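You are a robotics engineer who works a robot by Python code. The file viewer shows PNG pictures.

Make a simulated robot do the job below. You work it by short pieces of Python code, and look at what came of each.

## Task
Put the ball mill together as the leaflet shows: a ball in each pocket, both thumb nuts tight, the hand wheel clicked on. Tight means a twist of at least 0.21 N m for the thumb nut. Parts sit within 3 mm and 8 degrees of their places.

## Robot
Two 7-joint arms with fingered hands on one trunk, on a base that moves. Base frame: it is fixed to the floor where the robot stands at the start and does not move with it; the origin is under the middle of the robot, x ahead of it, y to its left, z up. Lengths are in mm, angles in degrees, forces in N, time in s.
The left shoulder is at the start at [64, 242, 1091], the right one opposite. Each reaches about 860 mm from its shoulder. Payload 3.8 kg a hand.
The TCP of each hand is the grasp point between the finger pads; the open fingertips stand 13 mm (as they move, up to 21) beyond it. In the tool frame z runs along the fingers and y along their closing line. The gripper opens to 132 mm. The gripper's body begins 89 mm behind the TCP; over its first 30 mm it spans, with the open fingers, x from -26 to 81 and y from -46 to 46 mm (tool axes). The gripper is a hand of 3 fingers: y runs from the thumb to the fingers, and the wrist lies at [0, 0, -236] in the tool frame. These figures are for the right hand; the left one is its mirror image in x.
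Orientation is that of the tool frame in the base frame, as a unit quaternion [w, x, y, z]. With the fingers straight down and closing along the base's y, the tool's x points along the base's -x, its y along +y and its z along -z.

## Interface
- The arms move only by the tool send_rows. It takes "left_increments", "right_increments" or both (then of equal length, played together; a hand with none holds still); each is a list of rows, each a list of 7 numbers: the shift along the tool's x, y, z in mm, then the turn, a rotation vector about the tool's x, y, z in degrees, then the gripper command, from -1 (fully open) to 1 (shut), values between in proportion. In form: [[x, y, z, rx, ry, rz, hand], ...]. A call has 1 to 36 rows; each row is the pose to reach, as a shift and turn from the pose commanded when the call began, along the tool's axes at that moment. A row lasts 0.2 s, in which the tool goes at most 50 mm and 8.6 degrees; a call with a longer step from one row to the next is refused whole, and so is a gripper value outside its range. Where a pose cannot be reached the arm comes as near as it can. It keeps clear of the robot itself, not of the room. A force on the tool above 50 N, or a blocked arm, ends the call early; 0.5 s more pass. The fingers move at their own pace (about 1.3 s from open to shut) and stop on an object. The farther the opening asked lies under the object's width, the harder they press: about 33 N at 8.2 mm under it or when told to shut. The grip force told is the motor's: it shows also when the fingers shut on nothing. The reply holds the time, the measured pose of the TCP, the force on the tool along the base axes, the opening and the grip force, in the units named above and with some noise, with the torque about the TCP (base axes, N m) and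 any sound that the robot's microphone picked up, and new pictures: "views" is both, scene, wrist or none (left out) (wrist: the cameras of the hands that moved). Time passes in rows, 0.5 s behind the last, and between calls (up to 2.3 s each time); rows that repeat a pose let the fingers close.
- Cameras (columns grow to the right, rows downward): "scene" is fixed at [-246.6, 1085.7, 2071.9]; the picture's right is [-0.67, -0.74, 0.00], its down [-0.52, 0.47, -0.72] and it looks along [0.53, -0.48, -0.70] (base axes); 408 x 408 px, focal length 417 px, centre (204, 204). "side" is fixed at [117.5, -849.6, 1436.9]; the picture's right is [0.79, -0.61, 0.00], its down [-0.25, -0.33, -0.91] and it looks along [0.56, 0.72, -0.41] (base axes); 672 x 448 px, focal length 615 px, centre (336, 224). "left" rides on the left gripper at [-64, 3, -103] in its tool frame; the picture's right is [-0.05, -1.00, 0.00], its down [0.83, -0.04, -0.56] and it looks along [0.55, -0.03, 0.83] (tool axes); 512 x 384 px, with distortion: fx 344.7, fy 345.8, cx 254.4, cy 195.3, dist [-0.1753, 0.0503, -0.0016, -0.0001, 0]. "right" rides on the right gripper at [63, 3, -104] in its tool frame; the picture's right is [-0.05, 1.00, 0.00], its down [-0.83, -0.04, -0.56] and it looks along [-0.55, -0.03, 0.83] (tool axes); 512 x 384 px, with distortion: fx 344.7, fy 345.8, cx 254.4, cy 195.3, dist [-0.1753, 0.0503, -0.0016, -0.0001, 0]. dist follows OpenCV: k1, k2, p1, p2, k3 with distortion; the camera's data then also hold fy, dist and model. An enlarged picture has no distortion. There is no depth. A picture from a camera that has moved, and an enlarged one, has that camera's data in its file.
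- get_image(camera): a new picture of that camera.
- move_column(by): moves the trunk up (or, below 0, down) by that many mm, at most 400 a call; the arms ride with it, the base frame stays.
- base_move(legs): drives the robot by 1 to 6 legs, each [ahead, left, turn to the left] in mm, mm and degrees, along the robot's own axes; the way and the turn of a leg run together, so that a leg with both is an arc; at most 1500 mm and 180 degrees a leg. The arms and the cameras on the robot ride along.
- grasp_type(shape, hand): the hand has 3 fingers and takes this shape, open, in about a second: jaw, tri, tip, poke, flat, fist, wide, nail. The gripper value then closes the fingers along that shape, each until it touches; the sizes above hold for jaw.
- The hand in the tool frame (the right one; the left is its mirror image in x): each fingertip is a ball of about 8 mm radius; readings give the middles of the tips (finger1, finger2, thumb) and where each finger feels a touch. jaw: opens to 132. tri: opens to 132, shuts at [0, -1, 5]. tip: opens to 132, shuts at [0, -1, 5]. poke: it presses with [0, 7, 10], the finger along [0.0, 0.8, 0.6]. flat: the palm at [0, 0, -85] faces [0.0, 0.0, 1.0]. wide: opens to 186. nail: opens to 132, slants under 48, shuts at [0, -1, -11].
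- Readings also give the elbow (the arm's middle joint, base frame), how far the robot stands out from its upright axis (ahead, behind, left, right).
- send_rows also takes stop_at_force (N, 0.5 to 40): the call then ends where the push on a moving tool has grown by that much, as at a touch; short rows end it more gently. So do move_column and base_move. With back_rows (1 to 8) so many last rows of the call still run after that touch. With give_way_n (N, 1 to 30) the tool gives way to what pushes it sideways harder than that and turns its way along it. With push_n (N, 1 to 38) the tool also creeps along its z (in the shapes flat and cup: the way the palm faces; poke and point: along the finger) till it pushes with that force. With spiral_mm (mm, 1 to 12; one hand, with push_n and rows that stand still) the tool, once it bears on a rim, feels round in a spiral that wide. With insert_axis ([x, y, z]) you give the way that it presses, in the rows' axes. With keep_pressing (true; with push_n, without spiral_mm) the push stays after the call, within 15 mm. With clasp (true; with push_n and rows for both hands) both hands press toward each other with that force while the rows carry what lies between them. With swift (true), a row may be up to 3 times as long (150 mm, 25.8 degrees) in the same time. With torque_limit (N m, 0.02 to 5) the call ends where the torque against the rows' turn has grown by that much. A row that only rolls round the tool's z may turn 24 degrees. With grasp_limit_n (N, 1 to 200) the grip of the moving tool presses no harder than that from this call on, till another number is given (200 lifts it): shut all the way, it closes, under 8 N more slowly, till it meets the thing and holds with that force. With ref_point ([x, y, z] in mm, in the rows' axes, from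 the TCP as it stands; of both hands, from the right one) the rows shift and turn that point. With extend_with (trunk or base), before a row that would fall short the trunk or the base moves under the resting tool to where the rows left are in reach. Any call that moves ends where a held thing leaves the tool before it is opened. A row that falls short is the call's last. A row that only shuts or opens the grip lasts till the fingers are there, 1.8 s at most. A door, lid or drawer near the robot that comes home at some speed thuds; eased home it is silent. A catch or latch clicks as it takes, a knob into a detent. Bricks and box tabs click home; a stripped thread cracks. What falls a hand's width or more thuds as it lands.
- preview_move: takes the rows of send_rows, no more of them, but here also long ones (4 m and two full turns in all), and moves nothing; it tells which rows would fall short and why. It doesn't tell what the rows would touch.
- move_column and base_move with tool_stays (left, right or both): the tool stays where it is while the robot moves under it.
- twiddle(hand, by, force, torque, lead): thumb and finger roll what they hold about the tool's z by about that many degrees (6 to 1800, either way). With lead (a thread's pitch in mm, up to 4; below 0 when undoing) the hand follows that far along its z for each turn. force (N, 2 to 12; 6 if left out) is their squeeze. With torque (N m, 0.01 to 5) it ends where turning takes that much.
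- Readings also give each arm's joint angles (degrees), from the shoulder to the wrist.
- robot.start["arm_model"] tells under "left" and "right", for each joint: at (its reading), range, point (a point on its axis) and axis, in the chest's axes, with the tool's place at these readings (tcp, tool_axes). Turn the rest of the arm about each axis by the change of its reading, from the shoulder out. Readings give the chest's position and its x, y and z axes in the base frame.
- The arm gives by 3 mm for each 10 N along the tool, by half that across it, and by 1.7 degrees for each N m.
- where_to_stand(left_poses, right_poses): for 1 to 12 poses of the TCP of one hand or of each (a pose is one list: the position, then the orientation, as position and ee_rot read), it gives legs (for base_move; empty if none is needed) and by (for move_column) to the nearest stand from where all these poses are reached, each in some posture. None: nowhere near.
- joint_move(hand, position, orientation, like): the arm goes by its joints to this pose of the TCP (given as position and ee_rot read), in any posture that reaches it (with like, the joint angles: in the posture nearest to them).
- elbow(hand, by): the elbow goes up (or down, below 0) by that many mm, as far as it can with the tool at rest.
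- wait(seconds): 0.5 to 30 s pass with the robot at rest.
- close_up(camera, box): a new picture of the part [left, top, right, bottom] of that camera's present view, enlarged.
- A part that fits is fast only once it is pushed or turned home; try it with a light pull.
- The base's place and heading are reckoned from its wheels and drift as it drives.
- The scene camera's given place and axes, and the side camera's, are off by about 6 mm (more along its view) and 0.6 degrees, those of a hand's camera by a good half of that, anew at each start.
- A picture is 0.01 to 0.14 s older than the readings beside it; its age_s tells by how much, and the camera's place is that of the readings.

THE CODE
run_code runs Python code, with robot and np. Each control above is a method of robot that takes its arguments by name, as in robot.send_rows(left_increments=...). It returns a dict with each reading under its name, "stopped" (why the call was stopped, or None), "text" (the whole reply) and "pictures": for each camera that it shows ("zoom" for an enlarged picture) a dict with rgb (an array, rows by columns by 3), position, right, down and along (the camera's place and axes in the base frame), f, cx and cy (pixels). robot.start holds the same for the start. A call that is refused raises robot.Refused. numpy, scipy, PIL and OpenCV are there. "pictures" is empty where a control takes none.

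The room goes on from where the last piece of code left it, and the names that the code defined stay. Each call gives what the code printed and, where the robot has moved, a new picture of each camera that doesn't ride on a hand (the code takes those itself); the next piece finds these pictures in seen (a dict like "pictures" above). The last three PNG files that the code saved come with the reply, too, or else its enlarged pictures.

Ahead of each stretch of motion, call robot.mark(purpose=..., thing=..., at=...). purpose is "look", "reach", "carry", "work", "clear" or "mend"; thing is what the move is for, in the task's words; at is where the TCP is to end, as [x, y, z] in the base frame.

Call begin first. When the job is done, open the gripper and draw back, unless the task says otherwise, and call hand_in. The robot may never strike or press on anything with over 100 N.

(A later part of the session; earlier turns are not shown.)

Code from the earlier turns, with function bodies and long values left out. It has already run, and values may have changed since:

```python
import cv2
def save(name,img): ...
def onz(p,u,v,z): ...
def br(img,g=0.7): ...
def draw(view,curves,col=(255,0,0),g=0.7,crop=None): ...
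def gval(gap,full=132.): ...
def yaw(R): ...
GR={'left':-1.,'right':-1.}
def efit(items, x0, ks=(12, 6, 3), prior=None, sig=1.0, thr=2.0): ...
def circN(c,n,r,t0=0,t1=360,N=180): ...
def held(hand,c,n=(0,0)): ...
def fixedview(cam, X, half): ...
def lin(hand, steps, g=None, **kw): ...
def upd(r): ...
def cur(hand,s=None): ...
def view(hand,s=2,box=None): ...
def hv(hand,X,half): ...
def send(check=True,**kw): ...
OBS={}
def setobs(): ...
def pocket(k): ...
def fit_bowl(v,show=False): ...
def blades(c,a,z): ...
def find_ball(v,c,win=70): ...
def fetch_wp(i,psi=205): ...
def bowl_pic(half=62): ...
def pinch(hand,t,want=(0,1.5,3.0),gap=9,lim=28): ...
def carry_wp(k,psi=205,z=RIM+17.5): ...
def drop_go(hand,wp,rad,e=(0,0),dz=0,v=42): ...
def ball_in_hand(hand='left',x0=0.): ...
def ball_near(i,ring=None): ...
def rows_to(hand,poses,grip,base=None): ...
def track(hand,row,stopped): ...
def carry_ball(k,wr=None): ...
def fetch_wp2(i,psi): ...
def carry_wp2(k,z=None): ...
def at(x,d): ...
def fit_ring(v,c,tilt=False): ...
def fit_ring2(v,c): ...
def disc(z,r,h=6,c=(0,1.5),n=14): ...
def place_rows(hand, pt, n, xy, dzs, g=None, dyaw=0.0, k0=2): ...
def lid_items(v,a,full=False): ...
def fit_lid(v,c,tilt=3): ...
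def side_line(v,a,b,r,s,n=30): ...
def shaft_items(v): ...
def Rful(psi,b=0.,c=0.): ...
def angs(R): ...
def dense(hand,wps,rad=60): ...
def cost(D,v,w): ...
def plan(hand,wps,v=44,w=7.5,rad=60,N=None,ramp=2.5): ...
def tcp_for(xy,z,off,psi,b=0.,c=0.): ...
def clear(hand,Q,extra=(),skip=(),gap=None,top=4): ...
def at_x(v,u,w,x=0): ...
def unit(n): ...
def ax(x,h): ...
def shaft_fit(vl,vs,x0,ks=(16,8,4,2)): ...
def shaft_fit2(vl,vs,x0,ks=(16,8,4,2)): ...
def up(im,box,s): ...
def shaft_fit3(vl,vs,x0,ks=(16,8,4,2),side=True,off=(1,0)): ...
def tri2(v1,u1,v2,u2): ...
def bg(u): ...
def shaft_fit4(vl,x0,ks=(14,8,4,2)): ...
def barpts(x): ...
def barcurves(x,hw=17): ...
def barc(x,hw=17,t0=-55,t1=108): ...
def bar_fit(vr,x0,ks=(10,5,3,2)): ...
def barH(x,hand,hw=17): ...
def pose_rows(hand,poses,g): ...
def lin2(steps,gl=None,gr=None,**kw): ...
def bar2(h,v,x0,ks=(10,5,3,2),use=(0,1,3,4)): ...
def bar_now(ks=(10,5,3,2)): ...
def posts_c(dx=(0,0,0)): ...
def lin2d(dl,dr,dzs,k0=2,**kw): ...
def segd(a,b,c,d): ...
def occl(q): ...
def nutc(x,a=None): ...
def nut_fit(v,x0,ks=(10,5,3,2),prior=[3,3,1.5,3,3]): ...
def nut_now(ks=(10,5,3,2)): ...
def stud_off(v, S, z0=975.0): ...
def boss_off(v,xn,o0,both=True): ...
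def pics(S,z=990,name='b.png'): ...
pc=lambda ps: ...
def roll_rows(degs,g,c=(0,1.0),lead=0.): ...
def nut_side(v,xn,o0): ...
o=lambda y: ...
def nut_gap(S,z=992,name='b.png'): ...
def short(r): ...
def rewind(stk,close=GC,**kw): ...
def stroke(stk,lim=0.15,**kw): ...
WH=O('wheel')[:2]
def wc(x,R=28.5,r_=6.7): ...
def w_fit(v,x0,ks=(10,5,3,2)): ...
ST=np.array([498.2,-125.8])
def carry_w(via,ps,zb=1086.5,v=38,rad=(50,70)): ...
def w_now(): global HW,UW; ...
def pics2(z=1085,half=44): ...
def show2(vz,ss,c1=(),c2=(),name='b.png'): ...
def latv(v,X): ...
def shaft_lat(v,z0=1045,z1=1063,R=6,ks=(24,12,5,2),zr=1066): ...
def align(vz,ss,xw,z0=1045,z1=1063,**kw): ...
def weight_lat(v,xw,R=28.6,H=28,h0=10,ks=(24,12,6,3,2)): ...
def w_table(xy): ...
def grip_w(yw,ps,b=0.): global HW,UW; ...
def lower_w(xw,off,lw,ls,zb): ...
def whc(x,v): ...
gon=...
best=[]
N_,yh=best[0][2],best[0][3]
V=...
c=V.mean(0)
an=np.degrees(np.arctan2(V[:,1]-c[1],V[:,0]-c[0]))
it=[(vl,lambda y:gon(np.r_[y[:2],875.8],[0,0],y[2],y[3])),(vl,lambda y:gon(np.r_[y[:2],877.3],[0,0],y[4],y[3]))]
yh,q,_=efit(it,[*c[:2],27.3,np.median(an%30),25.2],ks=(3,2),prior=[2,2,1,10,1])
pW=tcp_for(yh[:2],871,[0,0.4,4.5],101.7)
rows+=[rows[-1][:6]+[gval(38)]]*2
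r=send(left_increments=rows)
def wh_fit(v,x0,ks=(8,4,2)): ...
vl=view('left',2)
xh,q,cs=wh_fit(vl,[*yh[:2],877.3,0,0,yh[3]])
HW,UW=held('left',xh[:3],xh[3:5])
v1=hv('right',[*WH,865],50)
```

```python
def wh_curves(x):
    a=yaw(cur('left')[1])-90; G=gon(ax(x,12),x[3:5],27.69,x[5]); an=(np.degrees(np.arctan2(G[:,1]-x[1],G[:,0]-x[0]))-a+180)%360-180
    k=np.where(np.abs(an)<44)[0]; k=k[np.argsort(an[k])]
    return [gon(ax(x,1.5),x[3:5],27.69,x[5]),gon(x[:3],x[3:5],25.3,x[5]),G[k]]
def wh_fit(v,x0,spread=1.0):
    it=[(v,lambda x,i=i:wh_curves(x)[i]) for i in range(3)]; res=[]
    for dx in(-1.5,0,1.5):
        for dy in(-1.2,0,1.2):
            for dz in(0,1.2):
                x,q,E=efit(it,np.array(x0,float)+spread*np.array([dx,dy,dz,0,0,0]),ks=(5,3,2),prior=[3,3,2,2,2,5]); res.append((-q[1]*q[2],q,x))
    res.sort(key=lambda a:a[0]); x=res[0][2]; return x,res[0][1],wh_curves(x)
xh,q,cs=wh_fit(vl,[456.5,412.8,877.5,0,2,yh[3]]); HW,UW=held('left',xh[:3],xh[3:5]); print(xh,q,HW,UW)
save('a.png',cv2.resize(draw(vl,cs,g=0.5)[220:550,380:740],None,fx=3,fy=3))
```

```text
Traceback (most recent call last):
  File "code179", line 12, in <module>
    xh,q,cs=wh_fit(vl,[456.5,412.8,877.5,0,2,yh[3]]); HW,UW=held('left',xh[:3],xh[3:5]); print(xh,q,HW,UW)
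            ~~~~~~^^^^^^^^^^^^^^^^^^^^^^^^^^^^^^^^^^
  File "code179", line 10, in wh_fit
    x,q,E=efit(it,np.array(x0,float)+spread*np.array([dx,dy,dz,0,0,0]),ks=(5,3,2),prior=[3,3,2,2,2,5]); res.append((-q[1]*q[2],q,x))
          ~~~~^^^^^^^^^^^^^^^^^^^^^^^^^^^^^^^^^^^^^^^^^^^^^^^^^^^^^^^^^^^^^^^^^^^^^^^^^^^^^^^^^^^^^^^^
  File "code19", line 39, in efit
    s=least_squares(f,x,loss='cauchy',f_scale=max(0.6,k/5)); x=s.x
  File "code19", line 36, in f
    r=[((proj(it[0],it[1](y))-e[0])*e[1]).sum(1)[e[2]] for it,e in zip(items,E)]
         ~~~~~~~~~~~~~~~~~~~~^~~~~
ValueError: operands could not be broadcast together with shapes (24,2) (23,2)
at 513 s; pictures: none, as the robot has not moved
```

```python
def wh_curves(x):
    a=yaw(cur('left')[1])-90; k0=int(round((a-PH0)/30-0.5))
    return [gon(ax(x,1.5),x[3:5],27.69,x[5]),gon(x[:3],x[3:5],25.3,x[5]),gon(ax(x,12),x[3:5],27.69,x[5]+30*(k0-1))[:24]]
PH0=yh[3]
xh,q,cs=wh_fit(vl,[456.5,412.8,877.5,0,2,yh[3]]); HW,UW=held('left',xh[:3],xh[3:5]); print(xh,q,HW,UW)
save('a.png',cv2.resize(draw(vl,cs,g=0.5)[220:550,380:740],None,fx=3,fy=3))
```

```text
[455.78 413.22 878.69  -0.72   0.84  26.24] (0.44, 0.76, 188) [ 1.65  1.86 -3.18] [  0.54   1.05 -57.3 ]
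at 513 s; pictures: a.png
```

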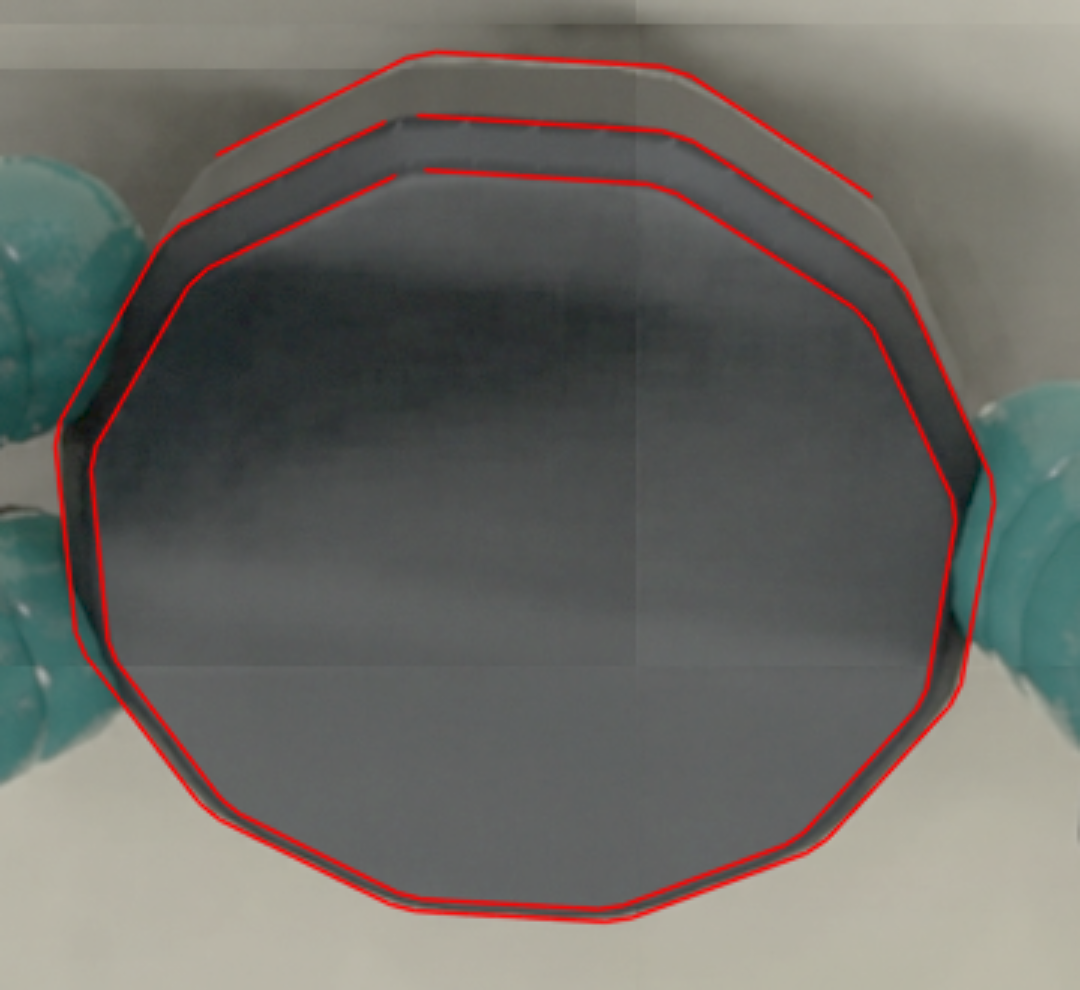

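```python
del OBS['wheel']; P_=cur('left')[0]; PHT=xh[5]-angs(cur('left')[1])[0]
rows,pH=carry_w([(P_+[10,-3,115],101.7),([520,200,1090],101)],101,v=42,zb=1083.5)
robot.mark(purpose='carry',thing='hand wheel',at=[float(v) for v in pH])
r=send(left_increments=rows)
def wh_now():
    global HW,UW
    v=view('left',2); P_,R_=cur('left'); u=R_@UW; x,q,cs=wh_fit(v,[*(P_+R_@HW),*np.degrees(u[:2]/u[2]),PHT+angs(R_)[0]],0.5); HW,UW=held('left',x[:3],x[3:5]); print('wheel',x,q,HW,UW,'boss',ax(x,26)); return v,x,cs
vl,xh,cs=wh_now(); save('a.png',draw(vl,cs,g=0.55))
vz,ss=pics2(1088,40); show2(vz,ss)
```

```text
21 [('firing base', (2.5, [458, 412, 876])), ('shaft top', (5.5, [500, -127, 1108])), ('stack', (19.1, [500, -127, 1108])), ('firing', (41.5, [458, 412, 876])), ('vessel pin', (84.2, [515, 125, 1098]))]
every row is in reach
t=517.8 L pos=[499.4, -126.9, 1109.7] F=[0.1, 0.5, -0.4] T=[0.01, 0.0, 0.04] gap=47.6 grip=32.8 touch=[[-9.1, 26.9, 5.1], [10.5, 27.9, 5.1], [1.6, -25.4, 3.1]] q=[139, 28, -67, 94, -60, 98, 22]
   est [ 499.36 -127.18 1108.95] yaw 101.0 innov [-1.13  0.12  0.98]
wheel [ 497.53 -125.73 1112.12    0.59    0.27   25.5 ] (0.54, 0.78, 200) [ 1.55  1.83 -3.13] [ -0.13   1.22 -57.29] boss [ 497.27 -125.85 1086.12]
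at 518 s; pictures: scene, side, a.png, b.png
```

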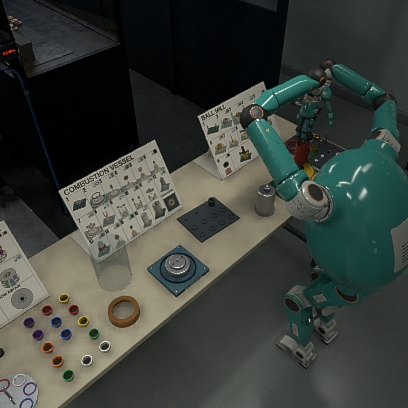

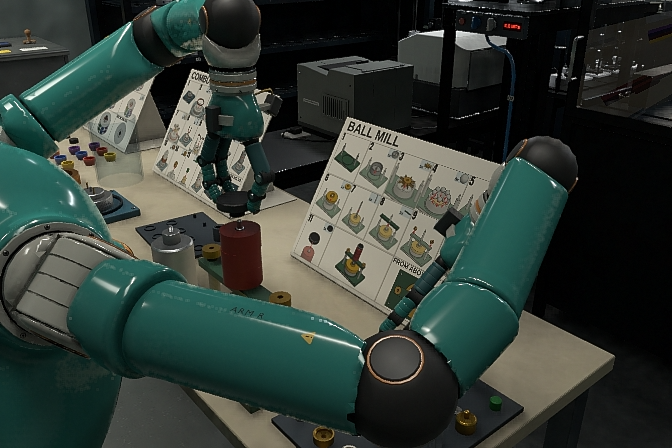

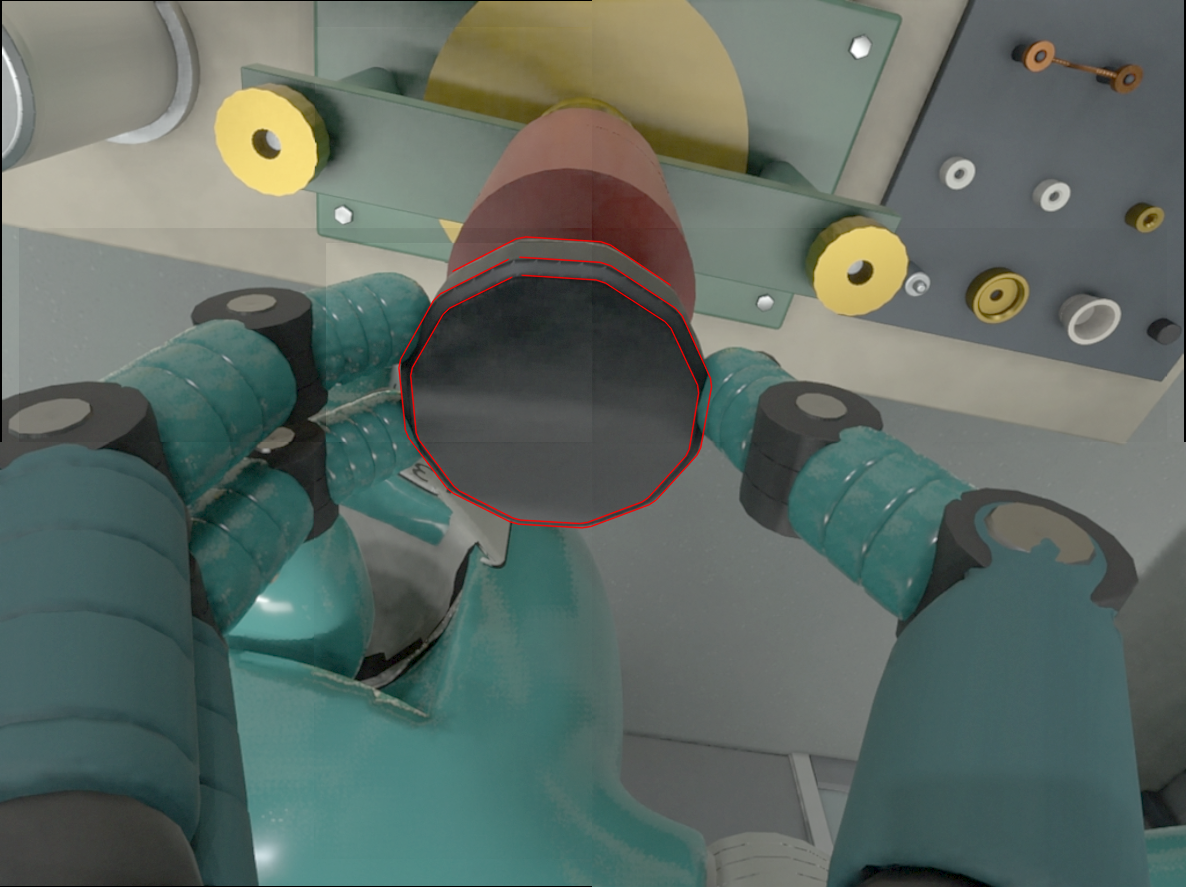

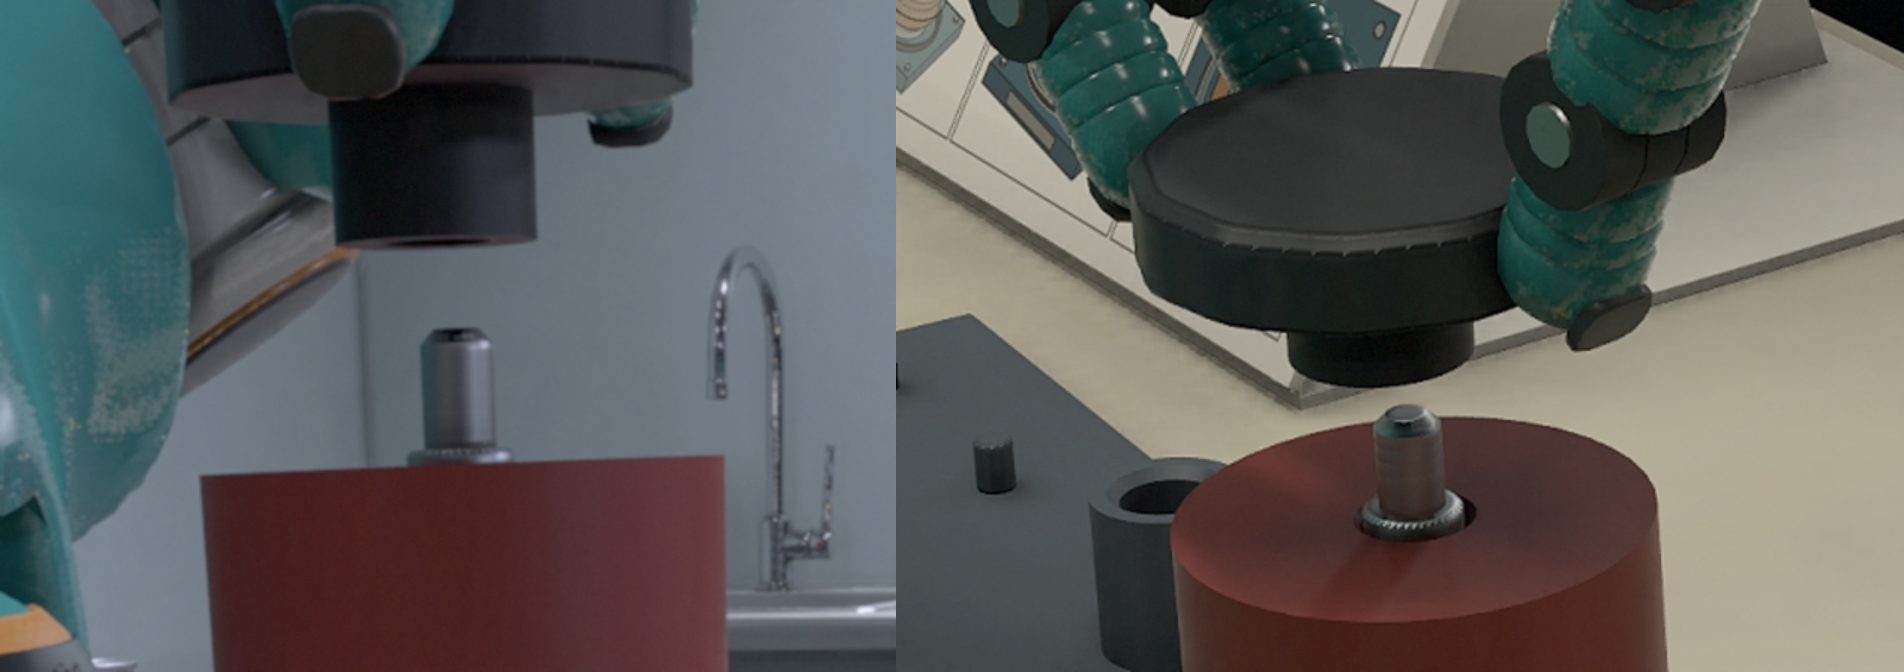

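```python
def align_wheel(vz,ss,xh,zs=(1067,1075)):
    A=[];b=[];c=[];cs=[];hs=[]
    for v in(vz,ss):
        lat,az=latv(v,ST); side=v is ss
        P=lambda y,z:np.r_[ST,z]+lat*y[0]
        it=[(v,lambda y,s=s:side_line(v,P(y,zs[0]),P(y,zs[1]),y[1],s,16)) for s in(1,-1)]
        ys,q,_=efit(it,[0.3,3.9],ks=(12,6,3,2),prior=[3,.3]); c1=[i[1](ys) for i in it]
        cb=ax(xh,26)
        def X(y): n=y[2]*lat[:2]; return np.r_[np.r_[ST,cb[2]+y[1]]+y[0]*lat+26*unit(n),n]
        it=[(v,lambda y,s=s:side_line(v,ax(X(y),23 if side else 16.5),ax(X(y),25.5),y[3],s,12)) for s in(1,-1)]
        if side: it+=[(v,lambda y:circN(ax(X(y),26),X(y)[3:5],y[3],az+100,az+260,30))]
        yb,q2,_=efit(it,[(cb[:2]-ST)@lat[:2],0,0,11],ks=(20,10,5,2),prior=[4,3,1.5,.5]); print(ys,q,yb,q2)
        A.append(lat[:2]); b.append(yb[0]-ys[0]); c.append(yb[2]); cs.append(c1+[i[1](yb) for i in it])
    A=np.array(A); off=np.linalg.solve(A,b); lw=np.linalg.solve(A,c); print('boss minus tip',off,'lean',lw); show2(vz,ss,*cs); return off,lw
off,lw=align_wheel(vz,ss,xh)
```

```text
[-0.12  3.67] (0.06, 1.0, 34) [-1.53  0.    0.17 10.88] (0.13, 1.0, 28)
[0.18 4.05] (0.18, 0.9, 31) [-2.23  0.19 -0.24 11.  ] (0.08, 1.0, 58)
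boss minus tip [-2.14  1.11] lean [-0.04  0.44]
at 518 s; pictures: b.png
```

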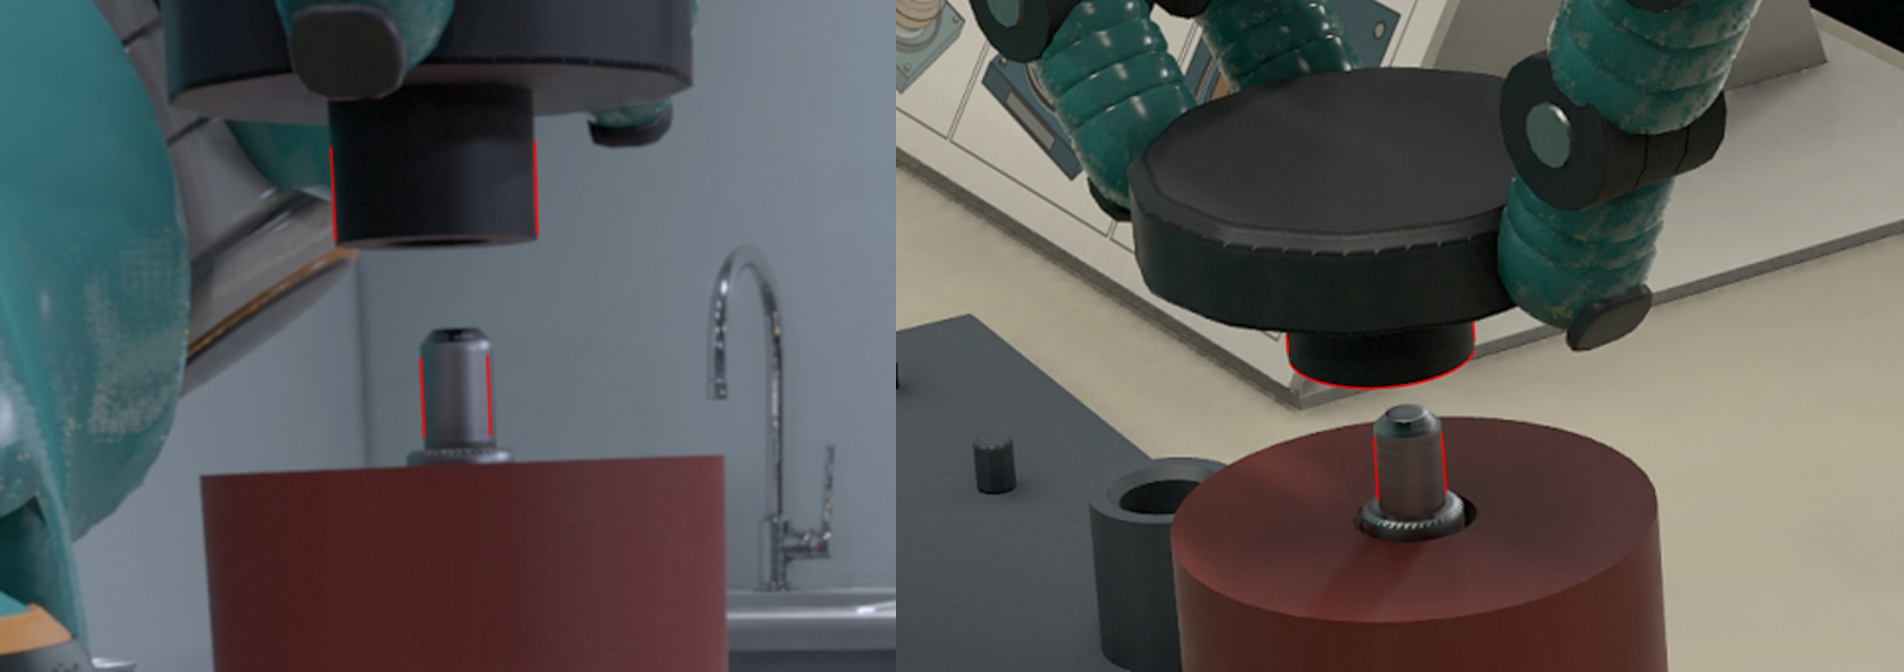

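```python
cb=ax(xh,26); rows=place_rows('left',cb,[0.2,0.35],cb[:2]+[2.3,-0.8],[1.5,4,6.5,8.5,10.5,12.5,14.5,16.5,18,19.5,21,22.5])
robot.mark(purpose='carry',thing='hand wheel',at=[501.7,-128,1089])
z0=cur('left')[0][2]; r=send(left_increments=rows,stop_at_force=4); print(r['stopped'],z0-cur('left')[0][2]); short(r)
vl,xh,cs=wh_now()
vz,ss=pics2(1080,40); show2(vz,ss)
```

```text
t=520.9 L stopped=stopped in row 12 (left hand): the force on the tool changed by as much as was asked; the  pos=[499.8, -127.1, 1089.1] F=[0.3, 0.2, -2.8] T=[-0.01, -0.02, 0.03] gap=47.6 grip=32.4 touch=[[-8.8, 26.6, 5.1], [11.4, 28.1, 5.5], [0.8, -26.3, 2.9]] q=[138, 28, -69, 96, -61, 96, 22] heard=snap
   est [ 500.3  -126.68 1089.  ] yaw 101.0 innov [-1.29  1.43  2.55]
stopped in row 12 (left hand): the force on the tool changed by as much as was asked; the commanded pose now lies on the row's line, as far along as the tool got 19.948925408418972
time: 520.9 | left_position: [499.8, -127.1, 1089.1] | left_wrist_force: [0.3, 0.2, -2.8] | left_ft_torque: [-0.01, -0.02, 0.03] | left_finger_gap: 47.6 | left_grasp_force: 32.4 | left_touch: [[-8.8, 26.6, 5.1], [11.4, 28.1, 5.5], [0.8, -26.3, 2.9]] | left_joint angles: [138.2, 28.2, -68.8, 96.0, -61.3, 96.2, 22.1] | left_elbow: [533.9, 161.6, 1286.6] | heard: snap | stopped in row 12 (left hand): the force on the tool changed by as much as was asked; the commanded pose now lies on the row's line, as far along as the tool got
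wheel [ 498.45 -125.45 1092.27    0.51   -0.09   25.32] (0.51, 0.84, 185) [ 1.59  1.63 -3.23] [ -0.31   1.16 -57.29] boss [ 498.22 -125.41 1066.27]
at 521 s; pictures: scene, side, b.png
```

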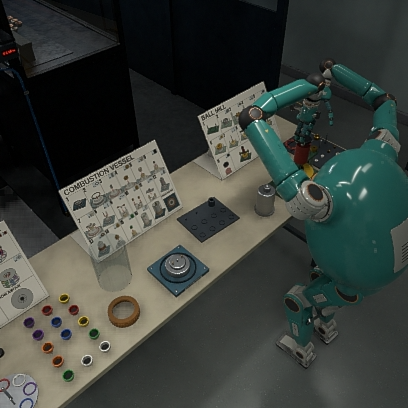

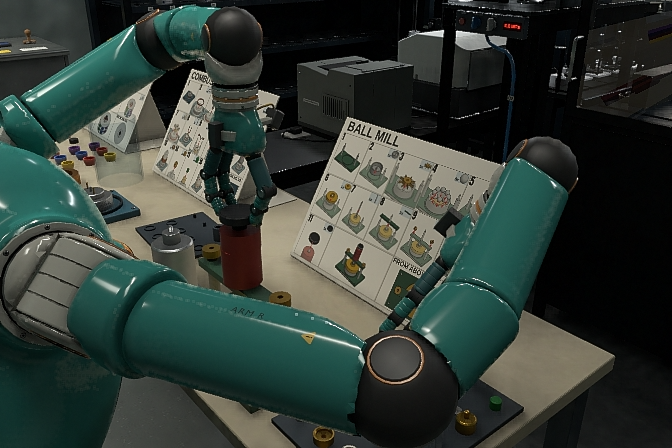

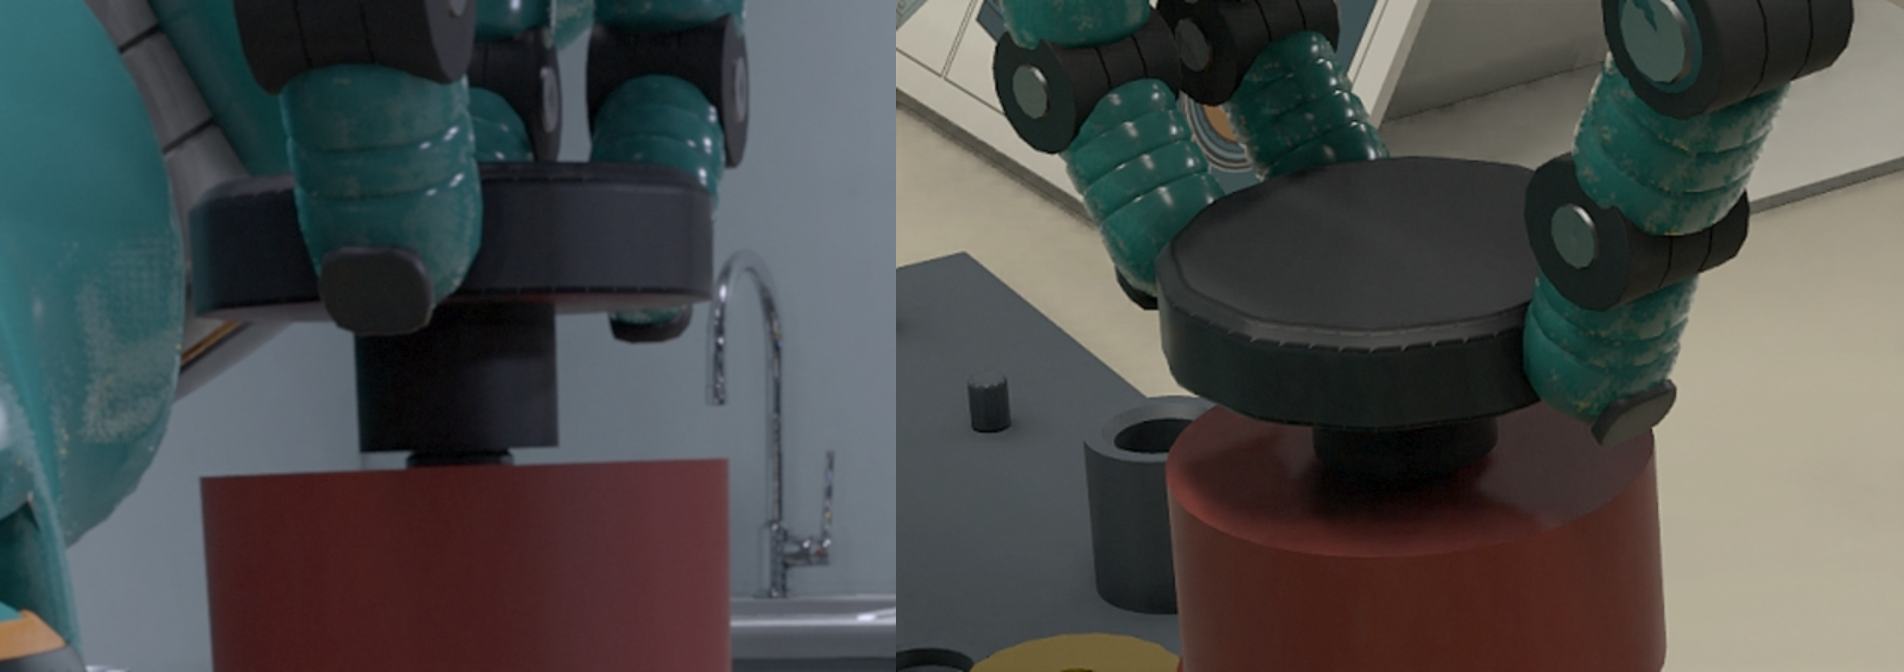

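```python
robot.mark(purpose='work',thing='hand wheel',at=[500,-126.7,1089])
r=lin('left',[(0,0,-1.5),(0,0,-3),(0,0,-4),(0,0,-4)]); short(r); print(r.get('left_mean force'))
r=lin('left',[(0,0,1.8),(0,0,3.4),(0,0,4.4),(0,0,4.6),(0,0,4.6)]); short(r); print(r.get('left_mean force'))
vl,xh,cs=wh_now()
vz,ss=pics2(1080,40); show2(vz,ss)
```

```text
t=521.8 L pos=[500.3, -128.5, 1088.7] F=[0.3, 0.8, 7.5] T=[-0.03, 0.05, 0.03] gap=47.9 grip=33.3 touch=[[-9.1, 27.2, 4.6], [11.7, 27.1, 4.7], [1.3, -25.6, 3.5]] q=[138, 28, -69, 96, -62, 96, 22]
   est [ 500.52 -127.64 1088.54] yaw 101.0 innov [ 0.23 -0.96  3.54]
time: 521.8 | left_position: [500.3, -128.5, 1088.7] | left_wrist_force: [0.3, 0.8, 7.5] | left_ft_torque: [-0.03, 0.05, 0.03] | left_finger_gap: 47.9 | left_grasp_force: 33.3 | left_touch: [[-9.1, 27.2, 4.6], [11.7, 27.1, 4.7], [1.3, -25.6, 3.5]] | left_joint angles: [138.1, 28.1, -68.9, 96.0, -61.5, 96.1, 22.1] | left_elbow: [534.3, 162.8, 1285.9]
None
t=522.9 L pos=[502.2, -127.8, 1089.1] F=[-0.8, -0.6, -2.1] T=[-0.03, 0.02, -0.01] gap=47.9 grip=33.2 touch=[[-8.8, 27.0, 4.7], [10.8, 27.9, 5.9], [0.0, -26.0, 3.0]] q=[138, 28, -69, 96, -61, 96, 22]
   est [ 501.43 -127.87 1088.43] yaw 101.1 innov [ 0.91 -0.23 -4.71]
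time: 522.9 | left_position: [502.2, -127.8, 1089.1] | left_wrist_force: [-0.8, -0.6, -2.1] | left_ft_torque: [-0.03, 0.02, -0.01] | left_finger_gap: 47.9 | left_grasp_force: 33.2 | left_touch: [[-8.8, 27.0, 4.7], [10.8, 27.9, 5.9], [0.0, -26.0, 3.0]] | left_joint angles: [138.2, 28.1, -68.8, 95.9, -61.4, 96.2, 22.1] | left_elbow: [532.7, 162.1, 1285.7]
None
wheel [ 499.59 -126.69 1091.61    0.76   -0.1    25.33] (0.5, 0.81, 193) [ 1.59  1.59 -3.14] [ -0.6    1.07 -57.29] boss [ 499.25 -126.64 1065.61]
at 523 s; pictures: scene, side, b.png
```

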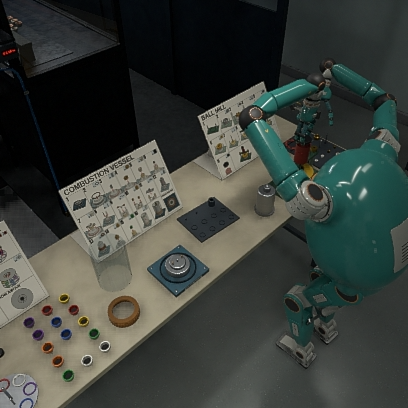

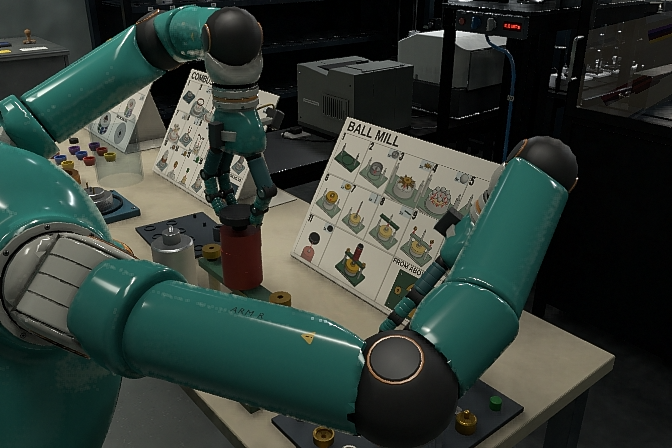

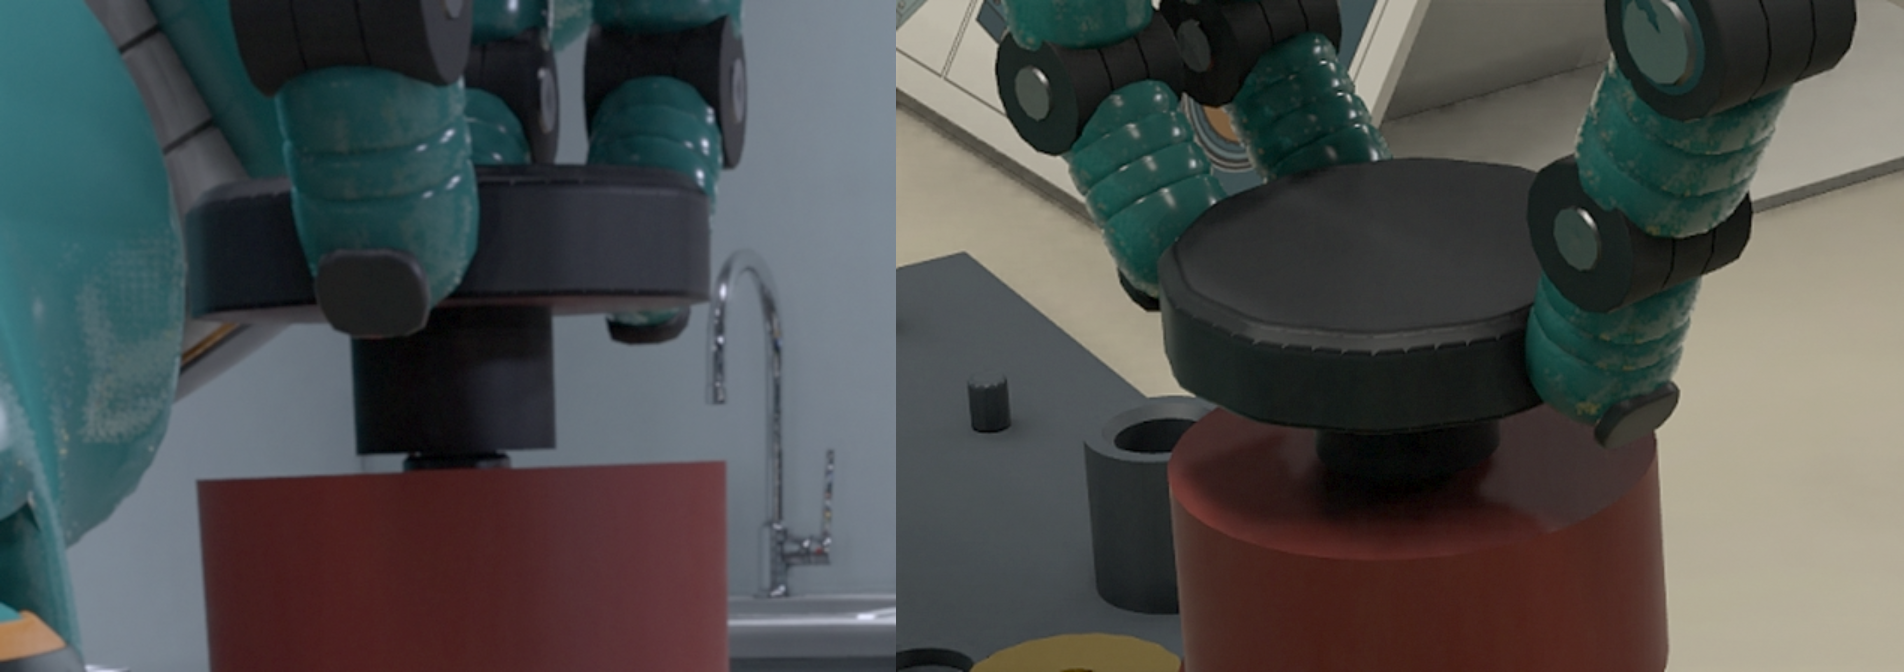

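```python
r=lin('left',[(0,0,0.8),(0,0,1.6),(0,0,1.6),(0,0,1.6)]); short(r); print([ (k,r[k]) for k in r if 'mean' in k])
vz,ss=pics2(1080,40); show2(vz,ss)
```

```text
t=523.8 L pos=[501.7, -126.8, 1087.9] F=[-0.4, -1.0, -6.6] Fm=[-0.44, 0.55, -5.62] T=[-0.03, -0.02, -0.01] gap=47.6 grip=32.9 touch=[[-9.8, 27.2, 5.3], [11.7, 28.0, 4.6], [1.4, -25.8, 3.0]] q=[138, 28, -69, 96, -61, 96, 22]
   est [ 501.44 -127.47 1089.43] yaw 101.1 innov [ 0.02  0.75 -1.13]
time: 523.8 | left_position: [501.7, -126.8, 1087.9] | left_wrist_force: [-0.4, -1.0, -6.6] | left_ft_torque: [-0.03, -0.02, -0.01] | left_finger_gap: 47.6 | left_grasp_force: 32.9 | left_touch: [[-9.8, 27.2, 5.3], [11.7, 28.0, 4.6], [1.4, -25.8, 3.0]] | left_joint angles: [138.2, 28.2, -68.8, 95.9, -61.4, 96.3, 22.0] | left_elbow: [531.7, 165.7, 1287.8]
[('left_mean force', [-0.44, 0.55, -5.62]), ('right_mean force', [0.0, -0.12, 0.09])]
at 524 s; pictures: scene, side, b.png
```

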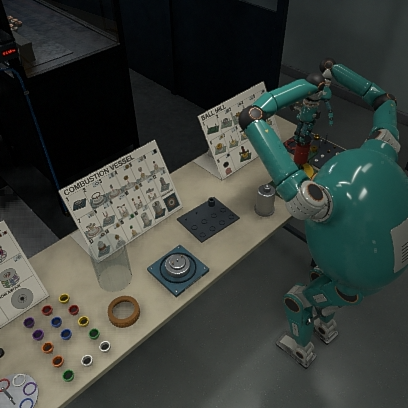

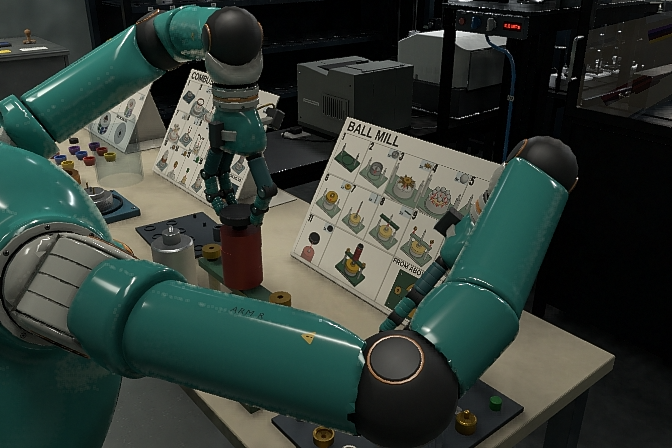

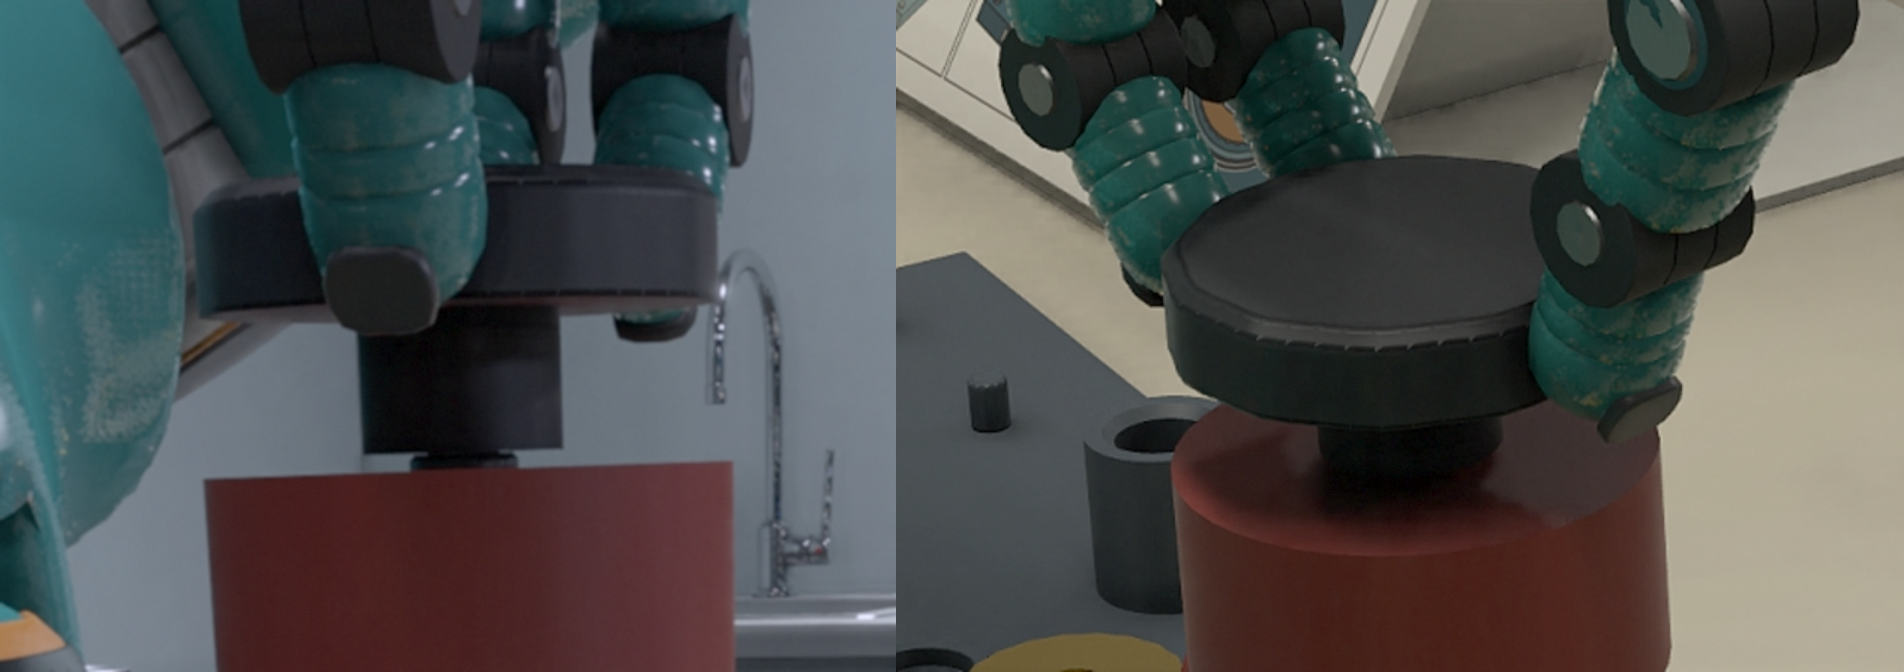

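```python
P_,R_=cur('left'); a,b,c=angs(R_); g0=GR['left']; GR['left']=gval(72)
pE=np.array([545,150,1130.])
rows,Q=plan('left',[(P_+[3,0,52],a,gval(72),b,c),(pE,104,-1)],v=42,rad=[25],ramp=3)
OBS['wheel']=[499,-126.5,28,1092]; print(len(rows),clear('left',Q,top=4))
rows=[[0,0,2,0,0,0,g0],[0,0,2,0,0,0,gval(72)]]+rows
robot.mark(purpose='clear',thing='hand wheel',at=[float(v) for v in pE])
r=send(left_increments=rows); short(r)
vr=hv('right',[498,-126,975],135); save('a.png',np.clip(cv2.resize(br(vr['rgb'],0.7)[::-1,::-1],None,fx=2.6,fy=2.6,interpolation=cv2.INTER_LINEAR),0,255))
sc=fixedview('scene',[498,-126,975],150); ss=fixedview('side',[498,-126,1020],130)
save('b.png',np.hstack([cv2.resize(br(sc['rgb'],0.7),(672,672)),cv2.resize(br(ss['rgb'],0.7),(1008,672))]))
vz=hv('right',[500,-170,965],60); save('c.png',cv2.resize(br(vz['rgb'],0.65)[::-1,::-1],None,fx=2.2,fy=2.2))
```

```text
11 [('wheel', (5.6, [502, -127, 1096])), ('stack', (16.2, [501, -127, 1089])), ('shaft top', (28.0, [501, -127, 1089])), ('studR', (86.5, [501, -127, 1089]))]
t=527.7 L pos=[546.9, 150.7, 1131.9] F=[0.4, -0.4, -1.1] T=[0.04, -0.02, 0.01] gap=131.8 grip=0.1 q=[128, 76, -62, 115, -55, 108, 0]
   est [ 545.98  150.26 1131.16] yaw 104.0 innov [1.94 0.51 2.29]
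time: 527.7 | left_position: [546.9, 150.7, 1131.9] | left_wrist_force: [0.4, -0.4, -1.1] | left_ft_torque: [0.04, -0.02, 0.01] | left_finger_gap: 131.8 | left_grasp_force: 0.1 | left_joint angles: [128.3, 75.8, -61.5, 114.9, -55.0, 107.5, -0.4] | left_elbow: [453.4, 415.2, 1262.8]
at 528 s; pictures: scene, side, a.png, b.png, c.png
```

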